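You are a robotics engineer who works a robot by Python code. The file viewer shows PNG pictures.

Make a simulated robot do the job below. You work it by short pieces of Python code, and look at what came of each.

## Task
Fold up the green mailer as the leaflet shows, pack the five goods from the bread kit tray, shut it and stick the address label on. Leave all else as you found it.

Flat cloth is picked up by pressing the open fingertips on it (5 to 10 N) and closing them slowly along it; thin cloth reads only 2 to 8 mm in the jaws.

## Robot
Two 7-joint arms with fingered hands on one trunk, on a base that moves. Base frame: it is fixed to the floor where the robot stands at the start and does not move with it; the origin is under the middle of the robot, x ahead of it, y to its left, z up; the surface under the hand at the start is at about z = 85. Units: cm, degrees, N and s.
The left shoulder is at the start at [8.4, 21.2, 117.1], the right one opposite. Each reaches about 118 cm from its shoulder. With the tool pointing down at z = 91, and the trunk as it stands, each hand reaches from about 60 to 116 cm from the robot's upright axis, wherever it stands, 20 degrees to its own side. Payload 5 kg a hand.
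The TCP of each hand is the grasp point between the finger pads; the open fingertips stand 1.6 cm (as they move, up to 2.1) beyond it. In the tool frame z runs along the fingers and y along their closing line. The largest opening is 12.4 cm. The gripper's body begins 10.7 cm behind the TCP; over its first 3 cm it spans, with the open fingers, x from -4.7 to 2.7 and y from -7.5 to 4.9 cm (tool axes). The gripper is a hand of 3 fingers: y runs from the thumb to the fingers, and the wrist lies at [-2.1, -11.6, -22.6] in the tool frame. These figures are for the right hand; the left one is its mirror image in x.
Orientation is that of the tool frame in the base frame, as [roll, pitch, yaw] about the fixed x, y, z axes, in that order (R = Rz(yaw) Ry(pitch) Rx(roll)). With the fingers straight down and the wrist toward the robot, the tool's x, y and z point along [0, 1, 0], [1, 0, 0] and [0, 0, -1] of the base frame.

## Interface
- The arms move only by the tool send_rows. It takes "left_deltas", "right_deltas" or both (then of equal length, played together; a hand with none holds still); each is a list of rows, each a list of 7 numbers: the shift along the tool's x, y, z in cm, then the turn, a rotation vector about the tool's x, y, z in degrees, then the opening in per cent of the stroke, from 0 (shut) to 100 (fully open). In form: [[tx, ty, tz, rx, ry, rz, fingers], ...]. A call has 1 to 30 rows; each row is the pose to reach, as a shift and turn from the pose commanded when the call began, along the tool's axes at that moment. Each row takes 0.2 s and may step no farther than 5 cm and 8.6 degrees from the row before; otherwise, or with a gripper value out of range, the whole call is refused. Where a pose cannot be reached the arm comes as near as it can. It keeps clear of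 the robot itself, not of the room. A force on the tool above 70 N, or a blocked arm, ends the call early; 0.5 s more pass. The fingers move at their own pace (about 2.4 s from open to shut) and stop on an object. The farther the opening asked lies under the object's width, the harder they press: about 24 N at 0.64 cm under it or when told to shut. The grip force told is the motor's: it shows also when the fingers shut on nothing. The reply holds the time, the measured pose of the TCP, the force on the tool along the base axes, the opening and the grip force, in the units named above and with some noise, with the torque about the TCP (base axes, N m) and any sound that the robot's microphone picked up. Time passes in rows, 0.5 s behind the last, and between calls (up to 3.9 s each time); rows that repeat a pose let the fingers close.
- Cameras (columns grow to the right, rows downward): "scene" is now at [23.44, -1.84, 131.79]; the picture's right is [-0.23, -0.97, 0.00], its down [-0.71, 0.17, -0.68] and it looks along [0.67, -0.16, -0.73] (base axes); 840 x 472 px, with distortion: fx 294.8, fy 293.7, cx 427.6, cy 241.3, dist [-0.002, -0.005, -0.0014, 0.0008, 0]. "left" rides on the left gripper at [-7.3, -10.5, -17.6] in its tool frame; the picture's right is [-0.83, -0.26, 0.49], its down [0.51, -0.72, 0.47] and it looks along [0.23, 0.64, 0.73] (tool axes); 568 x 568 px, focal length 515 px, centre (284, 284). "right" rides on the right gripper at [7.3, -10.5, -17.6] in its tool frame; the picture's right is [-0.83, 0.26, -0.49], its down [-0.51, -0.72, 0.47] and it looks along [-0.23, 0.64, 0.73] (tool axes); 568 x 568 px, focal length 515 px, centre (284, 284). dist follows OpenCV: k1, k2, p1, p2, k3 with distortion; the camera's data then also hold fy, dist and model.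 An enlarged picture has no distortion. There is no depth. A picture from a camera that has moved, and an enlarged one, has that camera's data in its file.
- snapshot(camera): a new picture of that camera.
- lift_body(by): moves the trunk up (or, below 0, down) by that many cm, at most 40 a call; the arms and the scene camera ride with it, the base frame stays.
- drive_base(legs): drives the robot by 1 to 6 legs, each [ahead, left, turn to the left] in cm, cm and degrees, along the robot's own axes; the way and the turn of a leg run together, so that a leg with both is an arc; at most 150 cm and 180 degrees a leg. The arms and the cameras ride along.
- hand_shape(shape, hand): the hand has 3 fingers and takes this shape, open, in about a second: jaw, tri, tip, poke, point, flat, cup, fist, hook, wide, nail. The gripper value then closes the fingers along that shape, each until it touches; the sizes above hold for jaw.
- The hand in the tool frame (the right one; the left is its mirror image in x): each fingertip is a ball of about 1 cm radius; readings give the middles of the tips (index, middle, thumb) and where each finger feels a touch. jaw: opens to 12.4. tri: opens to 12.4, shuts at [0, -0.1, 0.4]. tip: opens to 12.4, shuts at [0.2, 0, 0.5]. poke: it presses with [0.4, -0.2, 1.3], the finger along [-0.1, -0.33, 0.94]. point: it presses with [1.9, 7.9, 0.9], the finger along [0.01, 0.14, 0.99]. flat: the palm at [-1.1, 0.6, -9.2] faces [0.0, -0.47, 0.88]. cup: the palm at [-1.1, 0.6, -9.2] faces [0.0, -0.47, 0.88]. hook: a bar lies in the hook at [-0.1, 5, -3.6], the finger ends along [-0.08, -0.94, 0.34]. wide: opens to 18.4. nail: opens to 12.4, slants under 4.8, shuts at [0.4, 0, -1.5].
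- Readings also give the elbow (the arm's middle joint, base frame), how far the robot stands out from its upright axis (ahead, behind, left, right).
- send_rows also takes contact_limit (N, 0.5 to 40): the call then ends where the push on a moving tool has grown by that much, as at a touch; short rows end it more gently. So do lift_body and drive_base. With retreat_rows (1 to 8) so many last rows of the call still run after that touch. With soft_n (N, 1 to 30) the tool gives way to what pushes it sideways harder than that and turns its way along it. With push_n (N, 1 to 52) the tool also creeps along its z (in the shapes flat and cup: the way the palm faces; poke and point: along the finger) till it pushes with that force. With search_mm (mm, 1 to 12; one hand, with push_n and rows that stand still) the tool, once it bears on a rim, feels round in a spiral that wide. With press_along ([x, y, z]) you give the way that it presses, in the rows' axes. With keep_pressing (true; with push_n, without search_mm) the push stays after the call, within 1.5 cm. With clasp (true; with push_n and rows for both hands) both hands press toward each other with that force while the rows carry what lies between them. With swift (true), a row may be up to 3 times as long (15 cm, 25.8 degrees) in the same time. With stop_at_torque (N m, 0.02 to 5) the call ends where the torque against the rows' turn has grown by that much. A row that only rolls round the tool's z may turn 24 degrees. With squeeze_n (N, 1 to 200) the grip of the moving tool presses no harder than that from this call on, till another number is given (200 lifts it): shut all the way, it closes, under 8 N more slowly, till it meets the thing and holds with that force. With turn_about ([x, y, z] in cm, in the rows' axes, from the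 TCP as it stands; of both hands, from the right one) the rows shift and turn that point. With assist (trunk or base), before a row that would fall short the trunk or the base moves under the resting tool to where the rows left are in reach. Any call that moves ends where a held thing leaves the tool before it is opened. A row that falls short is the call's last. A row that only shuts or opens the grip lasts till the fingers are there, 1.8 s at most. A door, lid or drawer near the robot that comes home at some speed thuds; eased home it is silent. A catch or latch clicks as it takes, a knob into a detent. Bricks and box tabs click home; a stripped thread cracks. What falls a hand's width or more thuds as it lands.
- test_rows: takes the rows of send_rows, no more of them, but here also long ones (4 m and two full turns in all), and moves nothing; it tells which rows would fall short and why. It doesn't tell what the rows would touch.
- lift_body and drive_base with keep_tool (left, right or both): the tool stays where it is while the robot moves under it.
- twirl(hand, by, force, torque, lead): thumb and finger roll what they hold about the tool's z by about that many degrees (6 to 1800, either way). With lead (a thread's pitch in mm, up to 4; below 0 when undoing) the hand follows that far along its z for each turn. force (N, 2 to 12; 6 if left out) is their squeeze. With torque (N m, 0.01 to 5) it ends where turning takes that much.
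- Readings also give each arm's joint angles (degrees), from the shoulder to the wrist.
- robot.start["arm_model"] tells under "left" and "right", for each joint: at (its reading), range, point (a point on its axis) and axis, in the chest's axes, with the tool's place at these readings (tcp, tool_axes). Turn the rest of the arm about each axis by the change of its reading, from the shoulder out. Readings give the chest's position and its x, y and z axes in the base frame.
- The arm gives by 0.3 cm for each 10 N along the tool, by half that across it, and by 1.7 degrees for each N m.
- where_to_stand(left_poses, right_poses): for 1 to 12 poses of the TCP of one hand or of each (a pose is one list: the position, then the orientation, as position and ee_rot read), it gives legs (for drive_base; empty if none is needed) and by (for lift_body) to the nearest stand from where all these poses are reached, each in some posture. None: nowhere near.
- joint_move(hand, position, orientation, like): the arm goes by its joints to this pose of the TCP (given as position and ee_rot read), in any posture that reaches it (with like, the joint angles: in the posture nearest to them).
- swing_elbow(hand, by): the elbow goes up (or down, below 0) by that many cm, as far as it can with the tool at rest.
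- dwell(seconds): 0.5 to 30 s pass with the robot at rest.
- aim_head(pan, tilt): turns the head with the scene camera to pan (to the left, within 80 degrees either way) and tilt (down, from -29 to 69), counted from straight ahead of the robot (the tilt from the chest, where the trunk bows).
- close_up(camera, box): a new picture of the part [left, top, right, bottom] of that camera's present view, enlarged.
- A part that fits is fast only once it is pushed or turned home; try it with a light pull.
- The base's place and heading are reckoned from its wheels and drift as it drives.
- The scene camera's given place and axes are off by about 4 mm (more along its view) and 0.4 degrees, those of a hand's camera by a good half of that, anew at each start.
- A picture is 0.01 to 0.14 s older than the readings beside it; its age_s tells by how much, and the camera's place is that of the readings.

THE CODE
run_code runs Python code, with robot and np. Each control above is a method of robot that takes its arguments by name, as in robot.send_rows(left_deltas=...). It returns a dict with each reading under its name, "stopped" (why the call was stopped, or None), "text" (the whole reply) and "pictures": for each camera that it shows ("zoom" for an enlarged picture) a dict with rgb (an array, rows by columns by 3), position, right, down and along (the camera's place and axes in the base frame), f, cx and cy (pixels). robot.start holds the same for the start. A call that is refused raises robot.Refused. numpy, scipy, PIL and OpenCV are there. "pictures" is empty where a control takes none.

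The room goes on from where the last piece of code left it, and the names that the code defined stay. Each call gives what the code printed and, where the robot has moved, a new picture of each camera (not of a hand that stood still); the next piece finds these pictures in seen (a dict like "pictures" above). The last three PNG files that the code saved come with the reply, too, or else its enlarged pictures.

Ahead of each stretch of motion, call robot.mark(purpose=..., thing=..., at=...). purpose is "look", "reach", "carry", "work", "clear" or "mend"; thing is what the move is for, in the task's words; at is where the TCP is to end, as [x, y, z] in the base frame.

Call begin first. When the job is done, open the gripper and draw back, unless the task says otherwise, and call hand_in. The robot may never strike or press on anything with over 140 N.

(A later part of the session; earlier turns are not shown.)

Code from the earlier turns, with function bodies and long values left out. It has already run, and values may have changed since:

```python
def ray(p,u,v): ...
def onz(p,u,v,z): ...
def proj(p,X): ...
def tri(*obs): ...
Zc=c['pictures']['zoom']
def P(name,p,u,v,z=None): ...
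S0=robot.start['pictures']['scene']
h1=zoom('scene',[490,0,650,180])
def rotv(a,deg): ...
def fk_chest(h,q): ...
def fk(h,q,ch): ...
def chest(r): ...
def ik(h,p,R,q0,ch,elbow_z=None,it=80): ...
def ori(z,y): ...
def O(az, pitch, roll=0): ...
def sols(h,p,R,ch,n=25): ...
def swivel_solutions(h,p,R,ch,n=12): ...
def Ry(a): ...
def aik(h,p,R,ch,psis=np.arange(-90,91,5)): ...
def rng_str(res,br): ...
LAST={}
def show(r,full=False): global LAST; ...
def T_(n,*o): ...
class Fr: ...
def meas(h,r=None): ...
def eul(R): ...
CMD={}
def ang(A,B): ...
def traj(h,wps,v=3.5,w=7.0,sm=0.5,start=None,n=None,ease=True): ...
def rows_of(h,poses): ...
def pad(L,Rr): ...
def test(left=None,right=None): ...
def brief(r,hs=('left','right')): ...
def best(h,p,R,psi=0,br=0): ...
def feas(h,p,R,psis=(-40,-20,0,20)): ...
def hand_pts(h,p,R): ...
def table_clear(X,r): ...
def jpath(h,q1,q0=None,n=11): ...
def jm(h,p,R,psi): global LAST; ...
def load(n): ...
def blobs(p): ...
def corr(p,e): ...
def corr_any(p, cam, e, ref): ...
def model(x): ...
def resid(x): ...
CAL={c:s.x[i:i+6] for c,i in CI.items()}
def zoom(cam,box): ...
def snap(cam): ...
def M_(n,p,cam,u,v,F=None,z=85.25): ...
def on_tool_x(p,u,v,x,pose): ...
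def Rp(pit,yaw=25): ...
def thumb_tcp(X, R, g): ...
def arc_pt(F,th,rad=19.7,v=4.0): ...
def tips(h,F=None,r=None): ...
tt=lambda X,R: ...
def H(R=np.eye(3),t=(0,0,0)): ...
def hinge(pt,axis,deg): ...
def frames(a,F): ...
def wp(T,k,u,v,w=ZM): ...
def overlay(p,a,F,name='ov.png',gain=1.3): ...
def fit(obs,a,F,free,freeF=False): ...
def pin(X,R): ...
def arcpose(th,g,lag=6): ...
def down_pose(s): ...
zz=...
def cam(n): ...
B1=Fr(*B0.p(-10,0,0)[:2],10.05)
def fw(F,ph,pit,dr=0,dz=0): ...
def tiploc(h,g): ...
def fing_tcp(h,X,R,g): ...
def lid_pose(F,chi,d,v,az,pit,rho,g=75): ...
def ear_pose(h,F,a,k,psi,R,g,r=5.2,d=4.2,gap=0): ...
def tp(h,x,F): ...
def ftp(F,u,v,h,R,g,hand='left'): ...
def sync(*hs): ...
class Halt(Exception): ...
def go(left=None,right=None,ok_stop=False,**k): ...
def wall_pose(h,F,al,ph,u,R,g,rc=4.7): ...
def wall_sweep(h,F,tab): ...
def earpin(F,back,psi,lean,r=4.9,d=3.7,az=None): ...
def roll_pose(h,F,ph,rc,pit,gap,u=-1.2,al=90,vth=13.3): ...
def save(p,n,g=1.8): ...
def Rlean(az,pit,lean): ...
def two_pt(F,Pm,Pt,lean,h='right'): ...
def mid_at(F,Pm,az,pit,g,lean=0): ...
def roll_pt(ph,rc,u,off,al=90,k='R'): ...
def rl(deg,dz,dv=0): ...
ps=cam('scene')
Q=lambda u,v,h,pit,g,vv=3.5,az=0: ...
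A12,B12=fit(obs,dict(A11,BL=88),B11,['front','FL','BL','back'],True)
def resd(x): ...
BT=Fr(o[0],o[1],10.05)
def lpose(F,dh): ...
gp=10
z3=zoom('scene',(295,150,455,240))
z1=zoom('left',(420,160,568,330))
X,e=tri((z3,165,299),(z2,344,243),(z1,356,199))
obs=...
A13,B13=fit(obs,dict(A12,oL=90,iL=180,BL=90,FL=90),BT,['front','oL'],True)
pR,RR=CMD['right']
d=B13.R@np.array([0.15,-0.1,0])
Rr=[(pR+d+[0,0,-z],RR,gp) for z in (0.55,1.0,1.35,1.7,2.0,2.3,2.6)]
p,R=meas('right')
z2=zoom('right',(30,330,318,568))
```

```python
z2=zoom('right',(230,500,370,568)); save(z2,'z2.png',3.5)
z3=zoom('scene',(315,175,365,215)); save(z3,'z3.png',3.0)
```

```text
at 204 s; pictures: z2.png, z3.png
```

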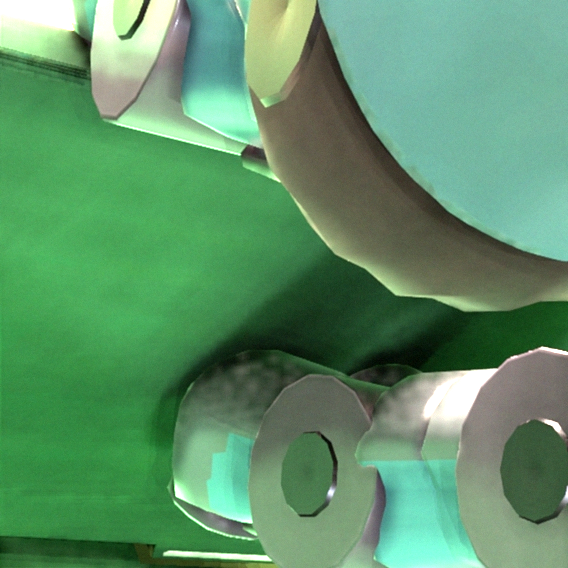

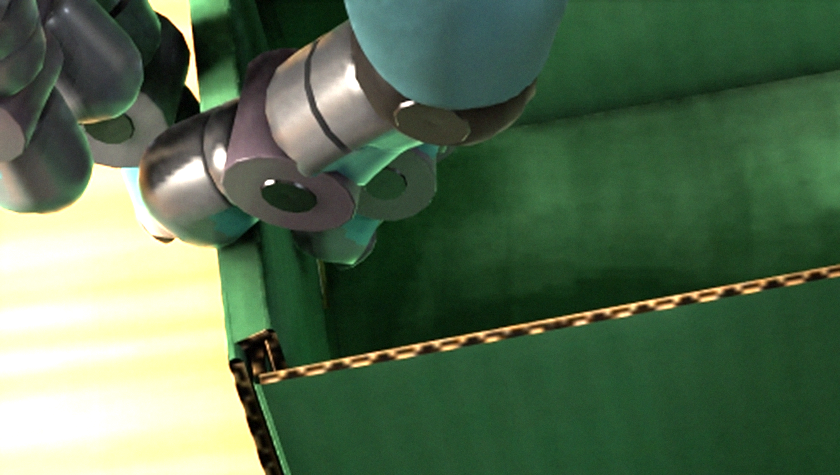

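```python
pR,RR=CMD['right']
Rr=[(pR+B13.R@np.array([0,dv,dz]),RR,gp) for dv,dz in ((-0.05,0.8),(-0.2,1.45),(-0.25,1.3),(-0.35,0.85),(-0.55,0.4),(-0.72,0.0),(-0.87,-0.35),(-1.0,-0.65))]
r=go(None,Rr,contact_limit=30)
print(tips('right',B13).round(2),tips('left',B13).round(2))
p,R=meas('right')
for t in LAST['right_touch']:
    if t is not None: print('touch',B13.inv(p+R@np.array(t)).round(2))
z2=zoom('right',(30,330,318,568)); save(z2,'z2.png',3.0)
```

```text
* right joints allow a turn about the tool's z of: [130.0, -170.0]
 left: box [ 1.33 11.87  4.67] F [ 0.74 -3.36  0.8 ] T [-0.04  0.01  0.07] w 0.77 gf 10.1 err 0.8 0.1
 right: box [-4.27 12.36  9.4 ] F [-4.24  2.04 27.3 ] T [-0.2   0.26 -0.05] w 1.38 gf 0.1 err 1.68 0.3
    q [96.0, 37.5, -66.7, 102.3, 83.2, -33.3, -20.4] elbow [33.12, -73.35, 100.93]
    right_fingertips [[0.75, 1.57, 0.53], [-1.57, 1.62, 0.53], [0.21, -1.07, 0.2]]
    right_touch [None, None, [0.61, -1.87, 0.74]]
[[-4.29 14.16  9.65]
 [-2.2  13.22  9.98]
 [-4.72 11.67  8.66]] [[ 0.47 10.62  3.97]
 [ 2.83 10.86  4.2 ]
 [ 1.29 13.19  4.62]]
touch [-5.15 11.43  7.74]
at 206 s; pictures: scene, right, z2.png
```

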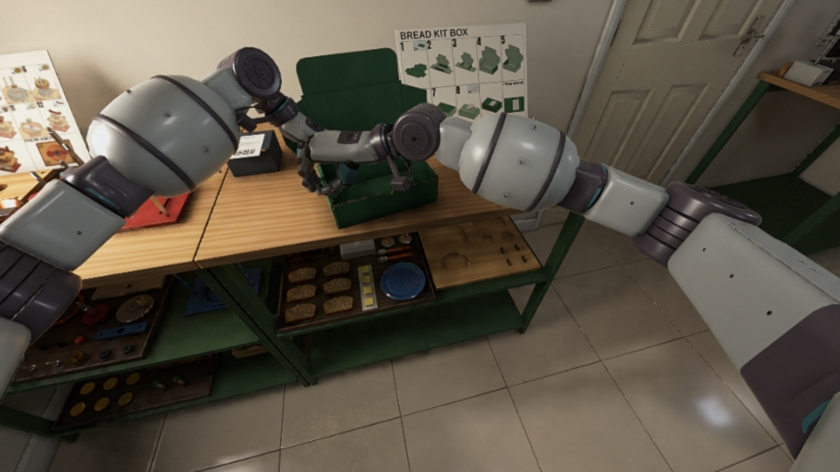

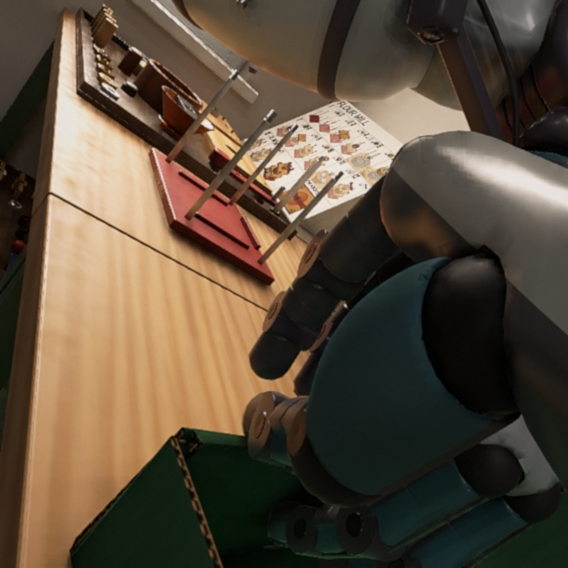

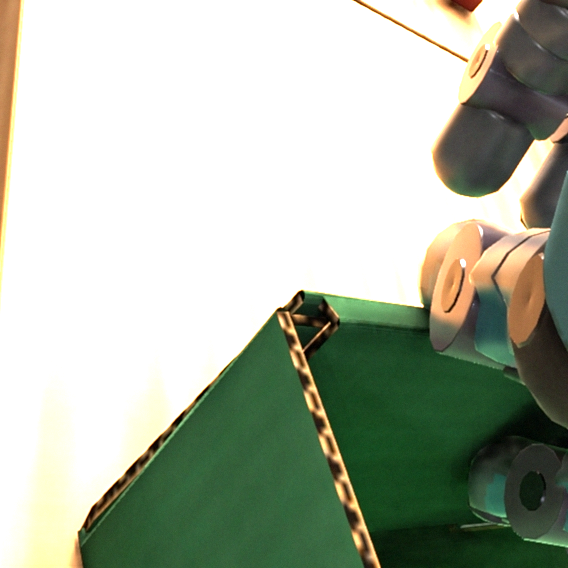

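```python
z2=zoom('right',(160,400,280,500)); save(z2,'z2.png',3.5)
z1=zoom('right',(220,510,320,568)); save(z1,'z1.png',4)
z3=zoom('scene',(305,150,455,240)); save(z3,'z3.png',2.8)
```

```text
at 206 s; pictures: z2.png, z1.png, z3.png
```

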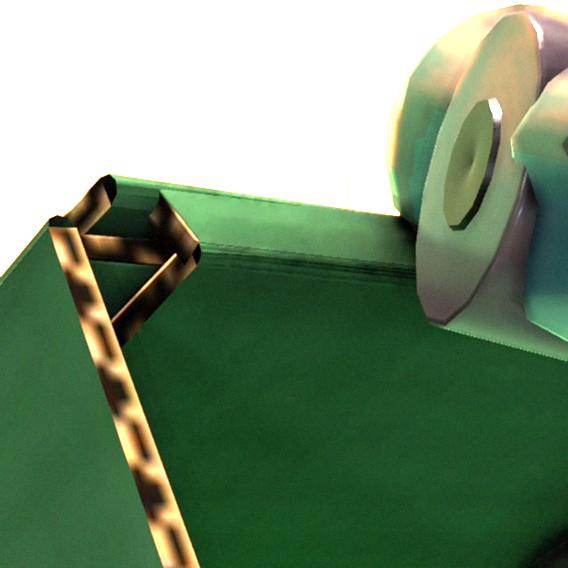

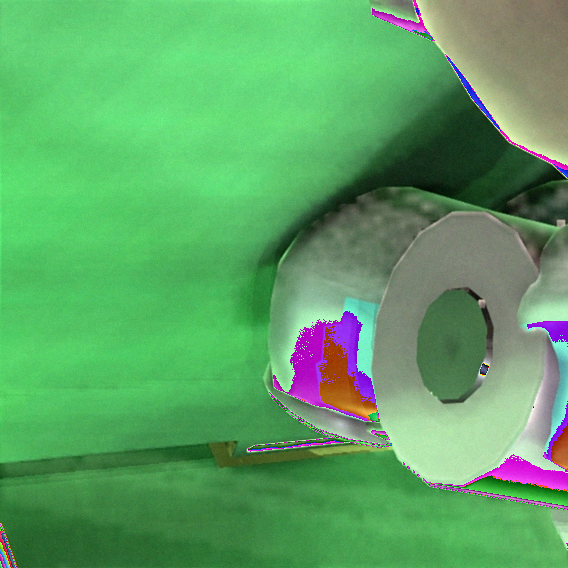

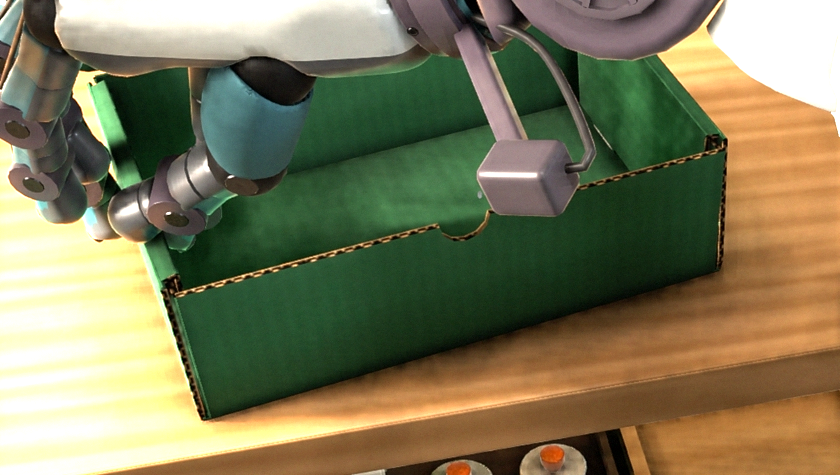

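```python
X,e=tri((z3,178,276),(z2,196,255)); print('inner top front',B13.inv(X).round(2),np.round(e,2)); Xi=X
X,e=tri((z3,164,291),(z2,108,182)); print('outer top front',B13.inv(X).round(2),np.round(e,2)); Xo=X
obs=[(z3,'front',(-15.2,11.95),(176,295)),(z3,'front',(-8.1,11.95),(209,418)),(z3,'front',(-8.1,-11.95),(717,270)),(z3,'front',(-15.2,-11.95),(723,149)),(z2,'front',(-15.2,11.95),(63,228)),(z2,'oL',(-8,19.55),(108,182)),(z3,'oL',(8,19.55),(93,83)),(z3,'oL',(-8,19.55),(164,291))]
A14,B14=fit(obs,A13,B13,['front','oL'],True); BX=B14
print(B14.inv(Xi).round(2),B14.inv(Xo).round(2))
print(tips('right',B14).round(2),tips('left',B14).round(2))
for h in ('right','left'):
  p,R=meas(h)
  for t in LAST[h+'_touch']:
    if t is not None: print(h,'touch',B14.inv(p+R@np.array(t)).round(2))
print(B14.inv(onz(z1,215,445,85.25)).round(2),B14.inv(onz(z1,219,467,85.25)).round(2),B14.inv(onz(z1,249,449,85.3)).round(2))
```

```text
inner top front [-7.93 10.31  7.62] [0.01 0.01]
outer top front [-8.48 10.94  7.47] [0.03 0.03]
{'front': 87.9, 'back': 86.5, 'lid': -3.3, 'dL': 12.0, 'BL': 90.0, 'FL': 90.0, 'BR': 90.0, 'FR': 90.0, 'oR': 88.0, 'iR': 180.0, 'oL': 89.2, 'iL': 180.0} Fr(64.55,-24.02,20.59,85.00) res [0.07 0.2  0.19 0.08 0.12 0.1  0.13 0.15]
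[-7.62 11.61  7.62] [-8.09 12.31  7.47]
[[-3.53 14.98  9.65]
 [-1.57 13.78  9.98]
 [-4.27 12.56  8.66]] [[ 0.75 10.87  3.97]
 [ 3.12 10.81  4.2 ]
 [ 1.88 13.31  4.62]]
right touch [-4.73 12.37  7.74]
left touch [ 0.77 11.62  3.92]
left touch [ 3.11 11.56  4.17]
left touch [ 1.94 12.53  4.57]
[ 2.61 11.64  0.25] [ 2.54 11.43  0.25] [ 2.99 11.54  0.3 ]
at 206 s; pictures: none, as the robot has not moved
```

```python
pR,RR=CMD['right']
Rr=[(pR+B14.R@np.array([du,dv,dz]),RR,gp) for du,dv,dz in ((0,0.05,0.9),(0.1,0.35,1.7),(0.15,0.55,2.3),(0.1,0.2,2.6),(0.0,-0.2,2.5))]
robot.mark(purpose='mend',thing='green mailer: left inner wall, press its tabs home',at=[float(x) for x in Rr[-1][0]])
r=go(None,Rr,ok_stop=True)
z2=zoom('right',(150,400,290,520)); save(z2,'z2.png',3.5)
z3=zoom('scene',(305,150,455,240)); save(z3,'z3.png',2.8)
print(tips('right',B14).round(2),tips('left',B14).round(2))
```

```text
* right joints allow a turn about the tool's z of: [170.0, -170.0]
 left: box [ 2.11 11.79  4.6 ] F [-2.36 -4.56  0.7 ] T [-0.02  0.03  0.15] w 0.79 gf 10.3 err 0.43 0.1
 right: box [-3.7  12.96 10.47] F [-0.76  3.38  5.  ] T [ 0.02 -0.02 -0.01] w 1.55 gf 0.1 err 0.45 0.4
    q [96.5, 37.6, -65.9, 102.6, 83.6, -34.2, -20.1] elbow [33.26, -73.38, 101.05]
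    right_fingertips [[0.75, 1.57, 0.53], [-1.57, 1.62, 0.53], [0.01, -2.47, 0.48]]
    right_touch [None, [-2.57, 4.07, -1.48], [-0.12, -2.7, 1.82]]
[[-3.5  14.75 10.73]
 [-1.54 13.56 11.05]
 [-4.53 11.27  8.8 ]] [[ 1.06 10.46  3.76]
 [ 3.41 10.54  4.12]
 [ 2.23 13.1   4.54]]
at 207 s; pictures: scene, right, z2.png, z3.png
```

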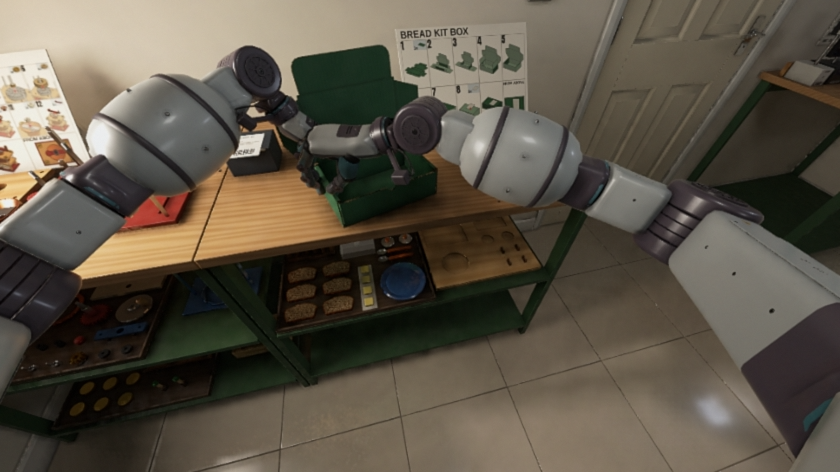

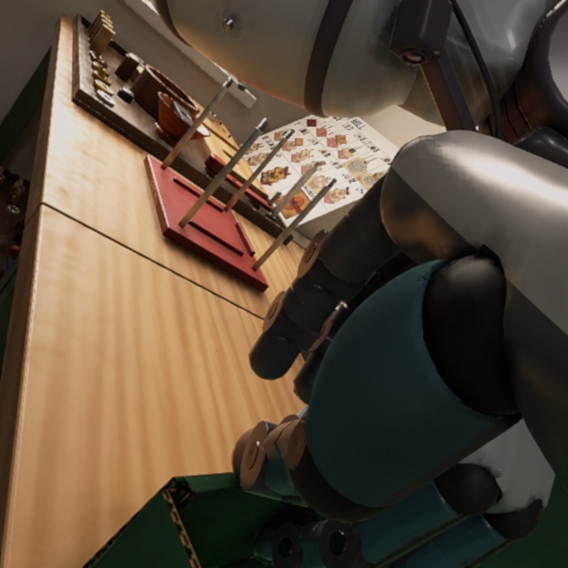

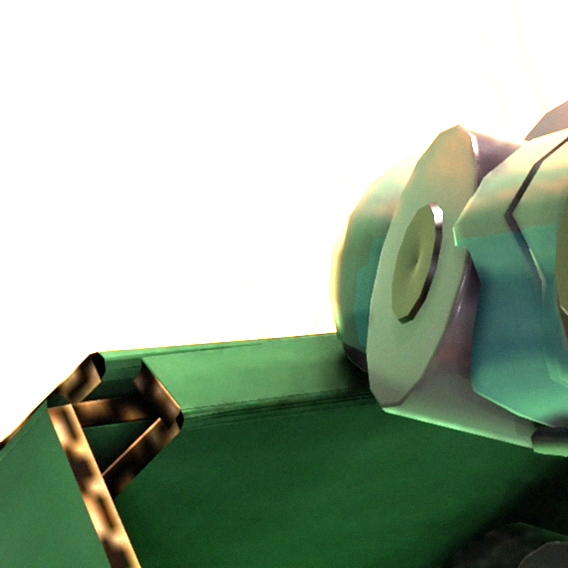

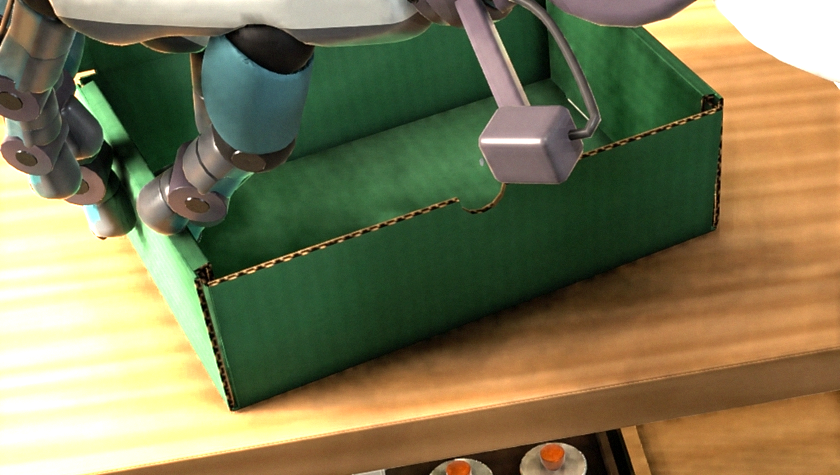

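```python
pR,RR=CMD['right']
Rn=BT.R@rotv([0,1,0],-8)@O(66,68)
tg=BT.p(-5.9,11.9,11.0)
Rr=traj('right',[(pR+[0,0,1.2]+BT.R@[-0.5,0,0],RR,8,1.0),(tg,Rn,0,1.0)],v=1.2,w=4,sm=0.3)+[(tg,Rn,0)]
Ll=[CMD['left']+(0,)]*len(Rr)
r=go(Ll,Rr,ok_stop=True,squeeze_n=22)
z2=zoom('right',(100,380,320,568)); save(z2,'z2.png',3.5)
z3=zoom('scene',(305,150,455,240)); save(z3,'z3.png',2.8)
print(tips('right',BT).round(2),tips('left',BT).round(2))
```

```text
* left joints allow a turn about the tool's z of: [120.0, -50.0]
  * right joints allow a turn about the tool's z of: [160.0, -170.0]
 left: box [ 2.12 12.13  4.59] F [-0.23  0.52 -0.1 ] T [-0.04 -0.02  0.1 ] w 0.72 gf 21.7 err 0.52 0.1
    q [103.8, 28.3, -62.7, 74.4, 89.8, -84.7, -48.0] elbow [24.1, 14.8, 105.4]
    left_fingertips [[-0.82, 1.19, 0.43], [1.47, 1.03, 0.26], [0.22, -1.41, 0.26]]
    left_touch [[-0.89, 0.61, 0.5], [1.35, 0.33, 0.34], [0.1, -0.57, 0.24]]
 right: box [-4.92 13.45 11.01] F [ 0.97 -0.26 -0.4 ] T [-0.03  0.03 -0.02] w 0.0 gf 22.0 err 0.22 0.6
    q [99.8, 37.3, -68.2, 105.2, 75.3, -39.6, -8.4] elbow [34.4, -73.18, 103.61]
    right_fingertips [[0.87, 0.62, 0.45], [-1.51, 0.29, 0.32], [-0.01, -0.56, 0.17]]
[[-6.54 13.08 10.76]
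 [-4.51 11.8  11.03]
 [-6.18 11.63 10.62]] [[ 0.27 10.94  3.96]
 [ 2.56 11.07  4.16]
 [ 1.32 13.47  4.58]]
at 209 s; pictures: scene, right, z2.png, z3.png
```

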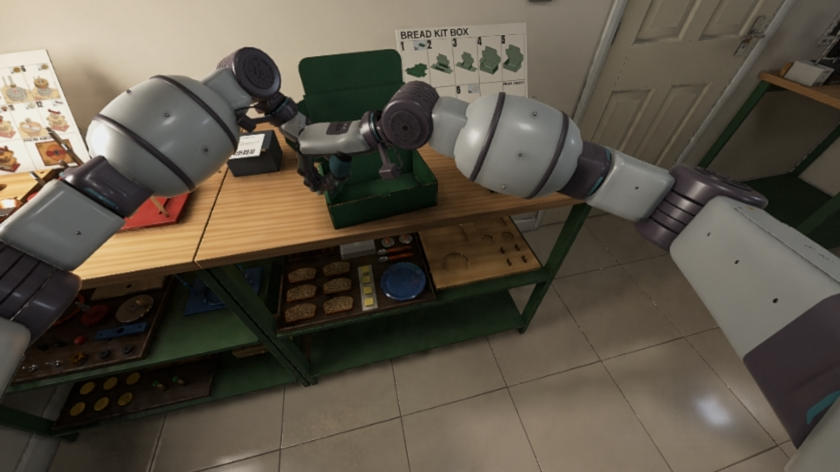

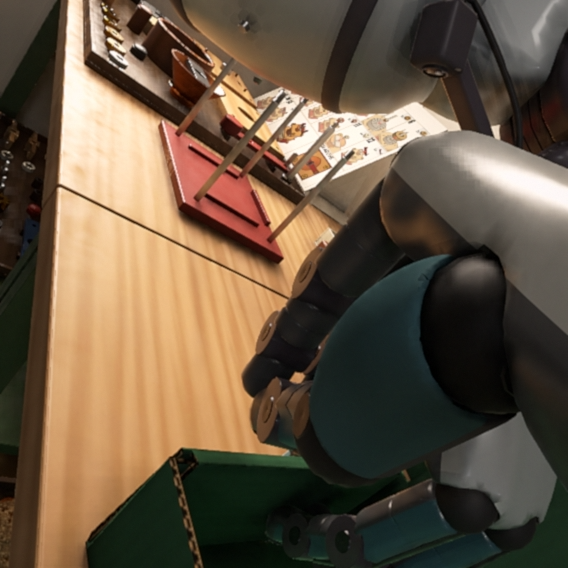

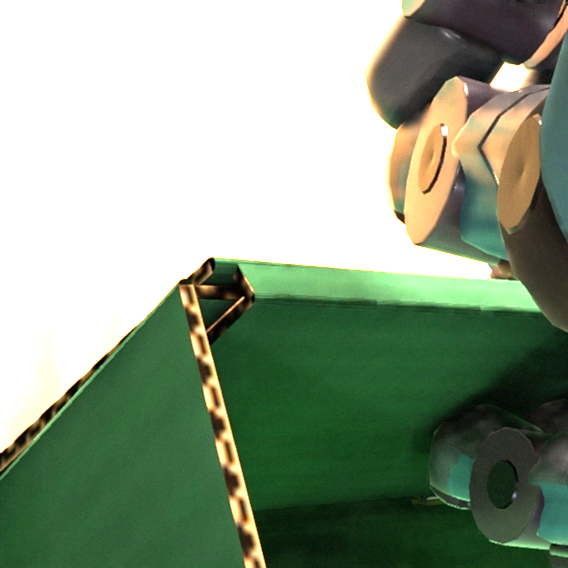

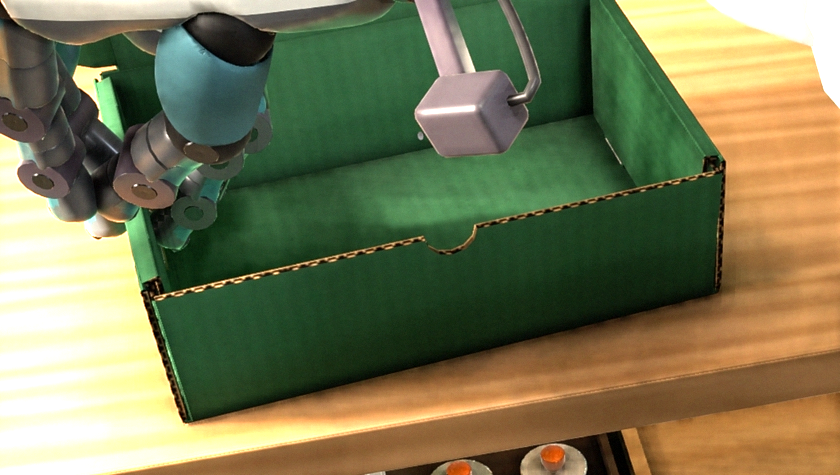

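```python
Xi,e=tri((z3,158,279),(z2,252,297)); print(np.round(e,2))
Xo,e=tri((z3,144,292),(z2,211,262)); print(np.round(e,2))
obs=[(z3,'front',(-15.2,11.95),(155,298)),(z3,'front',(-8.1,11.95),(190,420)),(z3,'front',(-8.1,-11.95),(715,292)),(z3,'front',(-15.2,-11.95),(722,171)),(z2,'front',(-15.2,11.95),(188,286)),(z2,'oL',(-8,19.55),(211,262)),(z3,'oL',(8,19.55),(98,80)),(z3,'oL',(-8,19.55),(144,292))]
A15,B15=fit(obs,A13,B13,['front','oL'],True); BX=B15
print(B15.inv(Xi).round(2),B15.inv(Xo).round(2))
print(tips('right',B15).round(2),tips('left',B15).round(2))
p,R=meas('left')
for t in LAST['left_touch']:
    if t is not None: print('touch',B15.inv(p+R@np.array(t)).round(2))
p,R=meas('right'); ft=np.array(LAST['right_fingertips'])
for t,o in zip(ft,([0.5,0.3,1.1],[0.42,-0.15,1.13],[0.5,-0.6,1.2])): print('nail',B15.inv(p+R@(t+o)).round(2))
```

```text
[0.07 0.07]
[0.06 0.06]
{'front': 88.0, 'back': 86.5, 'lid': -3.3, 'dL': 12.0, 'BL': 90.0, 'FL': 90.0, 'BR': 90.0, 'FR': 90.0, 'oR': 88.0, 'iR': 180.0, 'oL': 89.1, 'iL': 180.0} Fr(64.08,-23.98,16.71,85.00) res [0.03 0.2  0.16 0.12 0.08 0.02 0.11 0.15]
[-7.37 11.72  7.42] [-7.87 12.35  7.32]
[[-5.74 13.99 10.76]
 [-3.87 12.49 11.03]
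 [-5.56 12.51 10.62]] [[ 0.78 11.08  3.96]
 [ 3.07 10.94  4.16]
 [ 2.11 13.47  4.58]]
touch [ 0.78 11.67  3.99]
touch [ 3.03 11.65  4.2 ]
touch [ 1.89 12.66  4.45]
nail [-5.7  14.82  9.83]
nail [-3.94 12.93  9.9 ]
nail [-5.86 12.64  9.23]
at 209 s; pictures: none, as the robot has not moved
```

```python
pR,RR=CMD['right']; pL,RL=CMD['left']
steps=[(0.2,-0.55,-0.4,0),(0.4,-1.05,-0.9,0),(0.4,-1.05,-1.4,0),(0.4,-1.05,-1.8,-0.1),(0.4,-1.05,-2.15,-0.2),(0.4,-1.05,-2.5,-0.3),(0.4,-1.05,-2.8,-0.35),(0.4,-1.05,-3.05,-0.4)]
Rr=[(pR+B15.R@np.array(s[:3]),RR,0) for s in steps]; Ll=[(pL+[0,0,s[3]],RL,0) for s in steps]
robot.mark(purpose='work',thing='green mailer: left inner wall, press its tabs home',at=[float(x) for x in Rr[-1][0]])
r=go(Ll,Rr,contact_limit=32,squeeze_n=14)
print(tips('right',B15).round(2),tips('left',B15).round(2))
p,R=meas('right')
for t in LAST['right_touch']:
    if t is not None: print('touch',B15.inv(p+R@np.array(t)).round(2))
z2=zoom('right',(100,380,320,568)); save(z2,'z2.png',3.5)
z3=zoom('scene',(305,150,455,240)); save(z3,'z3.png',2.8)
```

```text
* left joints allow a turn about the tool's z of: [120.0, -100.0]
  * right joints allow a turn about the tool's z of: [120.0, -170.0]
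  * heard: click, click
 left: box [ 1.64 12.05  4.53] F [1.19 2.57 7.4 ] T [-0.03 -0.01  0.04] w 0.77 gf 13.9 err 0.75 0.2
    q [103.7, 28.2, -62.7, 74.2, 89.6, -84.7, -48.3] elbow [23.8, 14.98, 105.28]
    left_fingertips [[-0.88, 1.25, 0.36], [1.47, 1.03, 0.26], [0.09, -1.43, 0.34]]
    left_touch [[-0.85, 0.55, 0.58], [1.37, 0.3, 0.38], [0.22, -0.64, 0.24]]
 right: box [-5.34 11.62  8.65] F [-1.41 -4.69 12.9 ] T [-0.05  0.06 -0.01] w 0.0 gf 4.8 err 0.86 0.6
    q [97.7, 38.2, -68.2, 104.5, 75.9, -37.9, -11.4] elbow [33.05, -73.88, 102.27]
    right_fingertips [[0.9, 0.45, 0.44], [-1.59, 0.43, 0.4], [-0.07, -0.46, 0.15]]
    right_touch [None, None, [0.0, -0.28, 0.75]]
[[-5.78 12.57  8.33]
 [-3.67 11.29  8.68]
 [-5.42 11.26  8.33]] [[ 0.63 10.99  3.96]
 [ 2.99 10.91  4.1 ]
 [ 1.91 13.49  4.44]]
touch [-5.21 11.62  7.86]
at 211 s; pictures: scene, right, z2.png, z3.png
```

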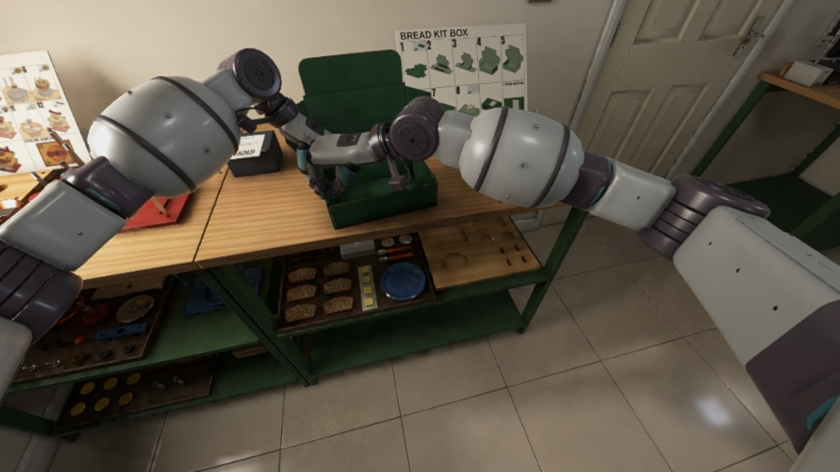

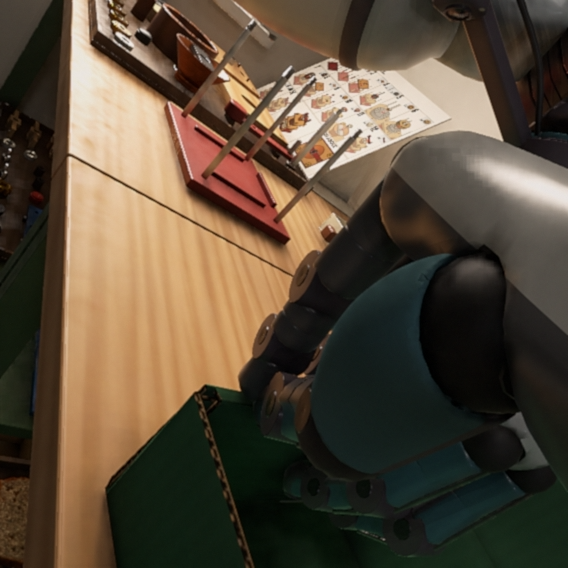

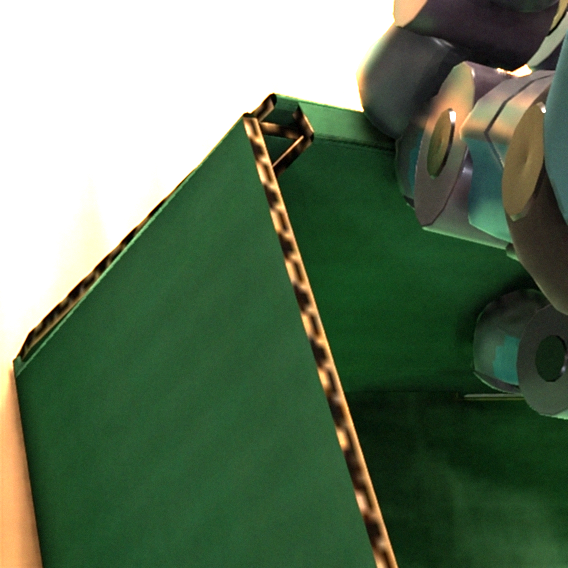

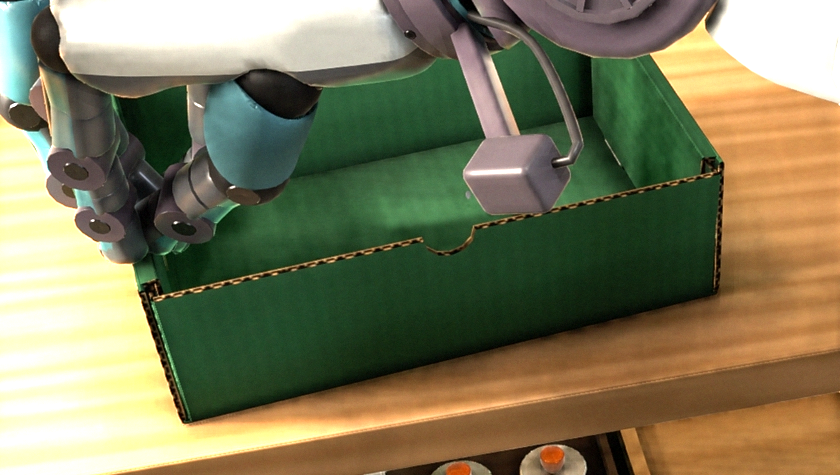

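```python
ctr=np.array([80,-61,88.])
for k,v in list(globals().items()):
    if isinstance(v,dict) and 'rgb' in v and 'position' in v:
        try:
            px=proj(v,ctr); h,w=v['rgb'].shape[:2]
            if 0<px[0]<w and 0<px[1]<h and (ctr-v['position'])@v['along']>0: print(k,np.round(v['position']),round(v['f']),px.round(),(w,h))
        except Exception as e: print(k,'err',e)
```

```text
Zb [ 23.  -2. 132.] 663 [722.  83.] (840, 475)
Zc [ 23.  -2. 132.] 1263 [395. 201.] (840, 475)
S0 [ 23.  -2. 132.] 295 [595. 167.] (840, 472)
h1 [ 23.  -2. 132.] 769 [482. 439.] (840, 475)
z [39.  3. 99.] 1329 [ 40. 241.] (568, 568)
pl [39.  2. 99.] 515 [76. 93.] (568, 568)
zz [  4. -32. 132.] 742 [813. 189.] (840, 475)
sL [ 39.   2. 101.] 515 [92. 96.] (568, 568)
ps [  4. -32. 132.] 295 [510. 150.] (840, 472)
at 211 s; pictures: none, as the robot has not moved
```

```python
save(Zc,'z1.png',1.7); save(zz,'z2.png',1.7); save(h1,'z3.png',1.7)
```

```text
at 211 s; pictures: z1.png, z2.png, z3.png
```

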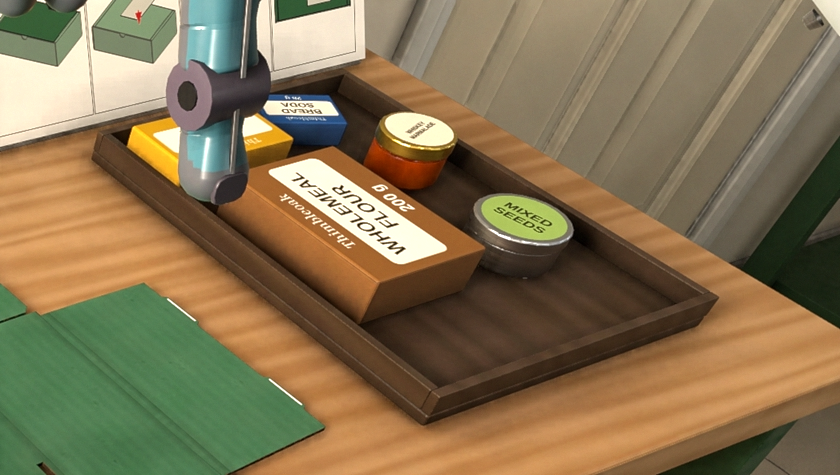

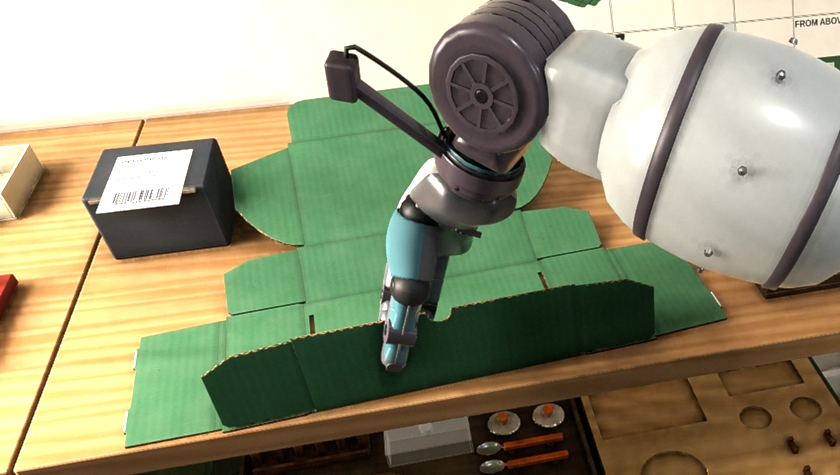

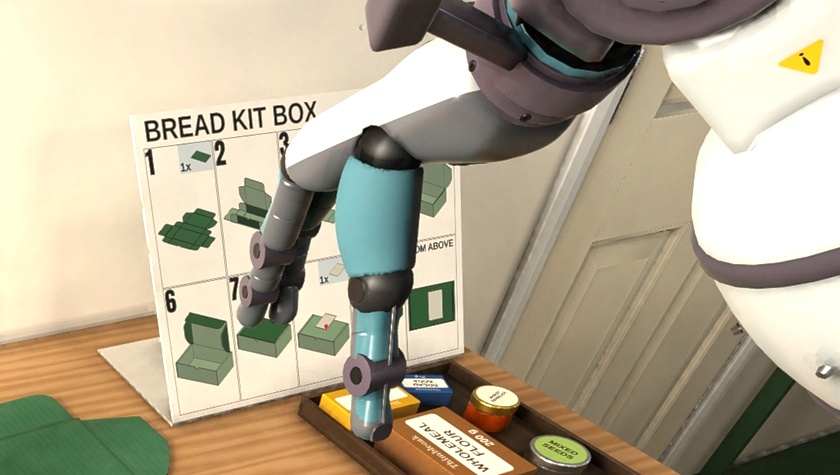

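```python
def hgt(p,bot,top,z0):
    B=onz(p,*bot,z0); d=ray(p,*top); o=p['position']
    t=((B-o)[:2]@d[:2])/(d[:2]@d[:2]); return B,(o+t*d)[2]
for z0 in (85.5,):
    B,zt=hgt(Zc,(362,322),(378,283),z0); print('flour',B.round(1),zt)
    C=[B1.inv(onz(Zc,*q,zt)) for q in ((378,283),(484,247),(336,146),(220,184))]; print(np.round(C,1))
    B,zt2=hgt(Zc,(336,145),(346,122),z0); print('soda',B1.inv(B).round(1),zt2)
    print(np.round([B1.inv(onz(Zc,*q,zt2)) for q in ((346,122),(328,95),(268,95),(262,120))],1))
    print('oat',np.round([B1.inv(onz(Zc,*q,88.5)) for q in ((133,126),(293,139),(250,112))],1))
    print('jar',B1.inv(onz(Zc,416,130,90)).round(1),np.linalg.norm(onz(Zc,378,126,90)-onz(Zc,456,138,90)))
    print('tin',B1.inv(onz(Zc,523,218,88.5)).round(1),np.linalg.norm(onz(Zc,472,212,88.5)-onz(Zc,575,226,88.5)))
    print('tray',np.round([B1.inv(onz(Zc,*q,87.3)) for q in ((430,392),(718,297),(341,71),(97,135))],1), hgt(Zc,(423,423),(430,392),85)[1])
print(B1.inv(np.array([-18.8,-33.86,85])))
```

```text
flour [ 72.3 -54.7  85.5] 88.23945808151697
[[ 10.6 -35.8   3.2]
 [ 10.9 -44.2   3.2]
 [ 23.3 -44.4   3.2]
 [ 22.6 -34.3   3.2]]
soda [ 26.6 -48.8   0.5] 87.2616727326789
[[ 26.6 -48.8   2.3]
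 [ 30.  -50.4   2.3]
 [ 31.7 -46.5   2.3]
 [ 29.1 -43.7   2.3]]
oat [[ 30.3 -33.4   3.5]
 [ 24.8 -42.    3.5]
 [ 28.7 -41.8   3.5]]
jar [ 20.7 -47.7   5. ] 4.639016923565194
tin [ 12.  -48.4   3.5] 5.764937994611093
tray [[  2.9 -32.4   2.3]
 [  2.6 -54.2   2.3]
 [ 32.3 -53.7   2.3]
 [ 31.9 -32.    2.3]] 86.99332491098875
[-75.55   0.58   0.  ]
at 211 s; pictures: none, as the robot has not moved
```

```python
print('door bottom',[B1.inv(onz(ps,*q,0)).round(0) for q in ((545,228),(600,215),(690,198))])
print('right table leg/top',B1.inv(onz(ps,678,205,0)).round(0),B1.inv(onz(ps,757,77,85)).round(0),B1.inv(onz(ps,838,112,85)).round(0))
print('our table right end',B1.inv(onz(ps,590,197,85)).round(0),B1.inv(onz(ps,523,331,0)).round(0))
save(S0,'z1.png',1.5)
z=zoom('scene',(480,0,840,260)); save(z,'z2.png',1.6)
print(CAL)
```

```text
door bottom [array([  61., -108.,  -85.]), array([  63., -150.,  -85.]), array([  64., -224.,  -85.])]
right table leg/top [  59. -210.  -85.] [  56. -189.    0.] [  19. -184.    0.]
our table right end [ -5. -56.   0.] [ -1. -62. -85.]
{'scene': array([ 0.01,  0.04,  0.13, -0.08,  0.24,  0.02]), 'left': array([-0.02,  0.01,  0.06, -0.09, -0.01, -0.17]), 'right': array([ 0.17, -0.07,  0.14,  0.01,  0.12,  0.15])}
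at 211 s; pictures: z1.png, z2.png
```

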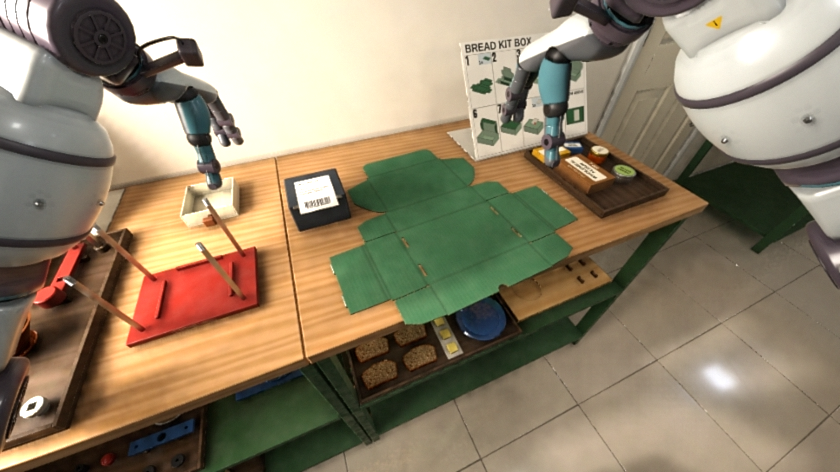

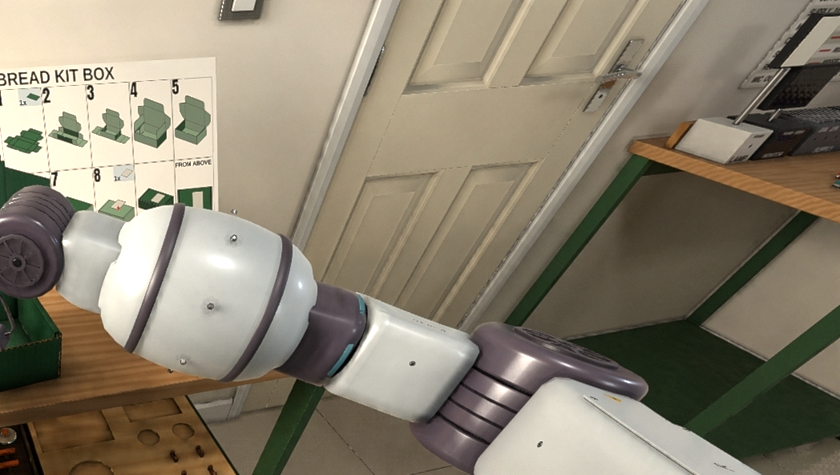

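```python
pR,RR=CMD['right']; pL,RL=CMD['left']
WR=[(pR+[0,0,2.2],RR,0,1.6),(B15.p(-6.5,4,14),B1.r(O(52,72)),12),(B1.p(-7,-44,18),B1.r(O(0,88)),78,4.6)]
WL=[(pL+[0,0,0.3],RL,8,0.3),(pL+[0,0,0.8],RL,24,0.5),(pL+[0,0,8.0],RL,28,3),(B1.p(0,18,17),B1.r(O(-76,90)),30),(B1.p(-12,36,20),B1.r(O(-40,80)),30,4.2)]
Rr=traj('right',WR,v=4,w=7,sm=0.5); Ll=traj('left',WL,v=4,w=7,sm=0.45)
print(len(Rr),len(Ll))
for x in Ll[:10]: print(tp('left',x,B15),round(x[2]))
if test(Ll,Rr):
    robot.mark(purpose='clear',thing='green mailer',at=[float(x) for x in Rr[-1][0]])
    r=go(Ll,Rr,ok_stop=True,squeeze_n=200)
```

```text
16 17
[[1.2, 10.9, 3.4], [3.6, 10.6, 3.4], [2.3, 13.0, 3.9]] 1
[[1.1, 10.5, 3.6], [3.5, 10.3, 3.5], [2.3, 13.3, 4.2]] 7
[[1.1, 10.1, 3.7], [3.5, 9.8, 3.7], [2.4, 13.8, 4.6]] 14
[[1.0, 9.6, 4.2], [3.4, 9.3, 4.2], [2.4, 14.2, 5.2]] 22
[[1.0, 9.4, 6.4], [3.4, 9.1, 6.4], [2.4, 14.4, 7.4]] 25
[[1.0, 9.4, 9.2], [3.3, 9.1, 9.2], [2.4, 14.6, 10.3]] 27
[[0.2, 10.5, 11.6], [2.6, 10.3, 11.6], [1.5, 15.9, 12.6]] 28
[[-1.5, 13.2, 13.1], [0.9, 13.1, 13.1], [-0.5, 18.8, 13.9]] 29
[[-3.3, 16.2, 14.6], [-0.9, 16.3, 14.6], [-2.8, 22.0, 15.1]] 29
[[-5.1, 19.1, 16.0], [-2.7, 19.4, 16.0], [-4.9, 25.0, 16.3]] 30
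TEST 17 rows: every row is in reach
left fingertips at the last pose, as now bent (base frame): [[38.1, 10.9, 105.0], [38.9, 13.0, 105.0], [36.2, 13.0, 104.6]]
right fingertips at the last pose, as now bent (base frame): [[56.8, -64.8, 102.7], [57.2, -67.3, 102.8], [56.2, -65.9, 103.0]]
  * left joints allow a turn about the tool's z of: [180.0, -160.0]
  * right joints allow a turn about the tool's z of: [140.0, -200.0]
 left: box [-15.29  42.29  20.2 ] F [ 0.21  0.35 -0.5 ] T [-0.   -0.01  0.01] w 3.74 gf 0.1 err 0.37 0.3
    q [87.0, 86.0, -43.0, 120.5, 99.3, -54.9, -6.4] elbow [-15.53, 36.3, 116.61]
    left_fingertips [[-0.77, 2.76, 0.53], [1.51, 2.76, 0.34], [0.12, -2.97, 0.32]]
 right: box [-19.   -37.94  18.12] F [-0.17  0.47  0.1 ] T [ 0.   -0.02  0.  ] w 6.71 gf 0.0 err 0.33 0.6
    q [105.7, 80.3, -62.0, 115.2, 71.3, -69.4, 34.9] elbow [11.61, -97.25, 115.85]
    right_fingertips [[0.8, 4.48, 0.55], [-1.6, 4.47, 0.49], [-0.05, -4.6, 0.27]]
at 216 s; pictures: scene, right, left
```

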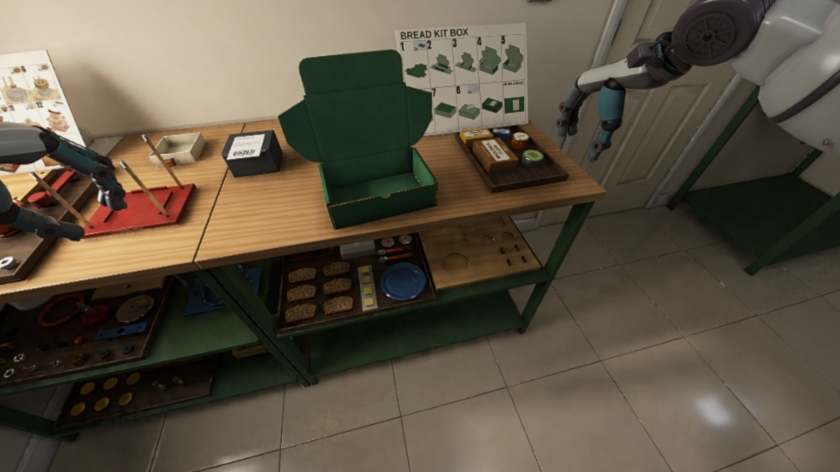

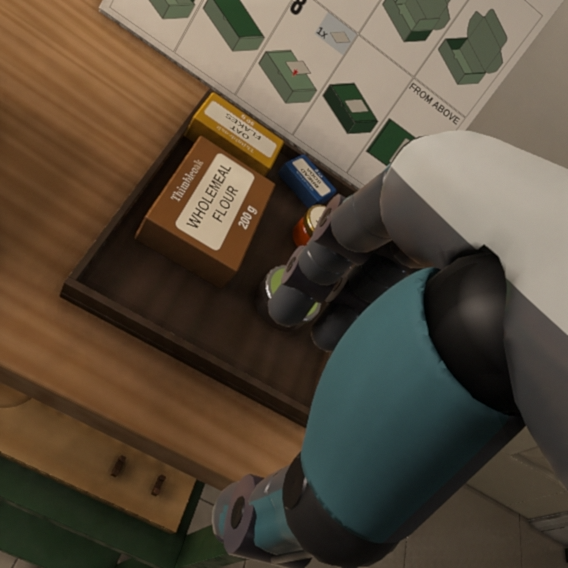

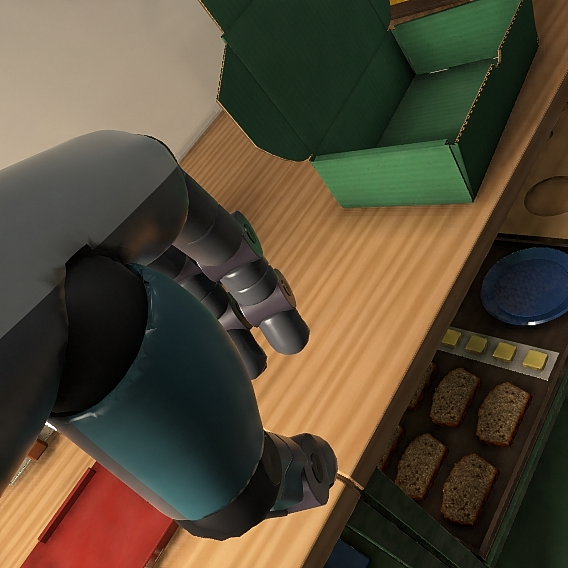

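```python
g1=zoom('scene',(450,115,575,195)); save(g1,'z1.png',2.0)
g2=zoom('right',(110,70,370,330)); save(g2,'z2.png',2.4)
g3=zoom('scene',(265,40,455,240)); save(g3,'z3.png',2.2)
```

```text
at 216 s; pictures: z1.png, z2.png, z3.png
```

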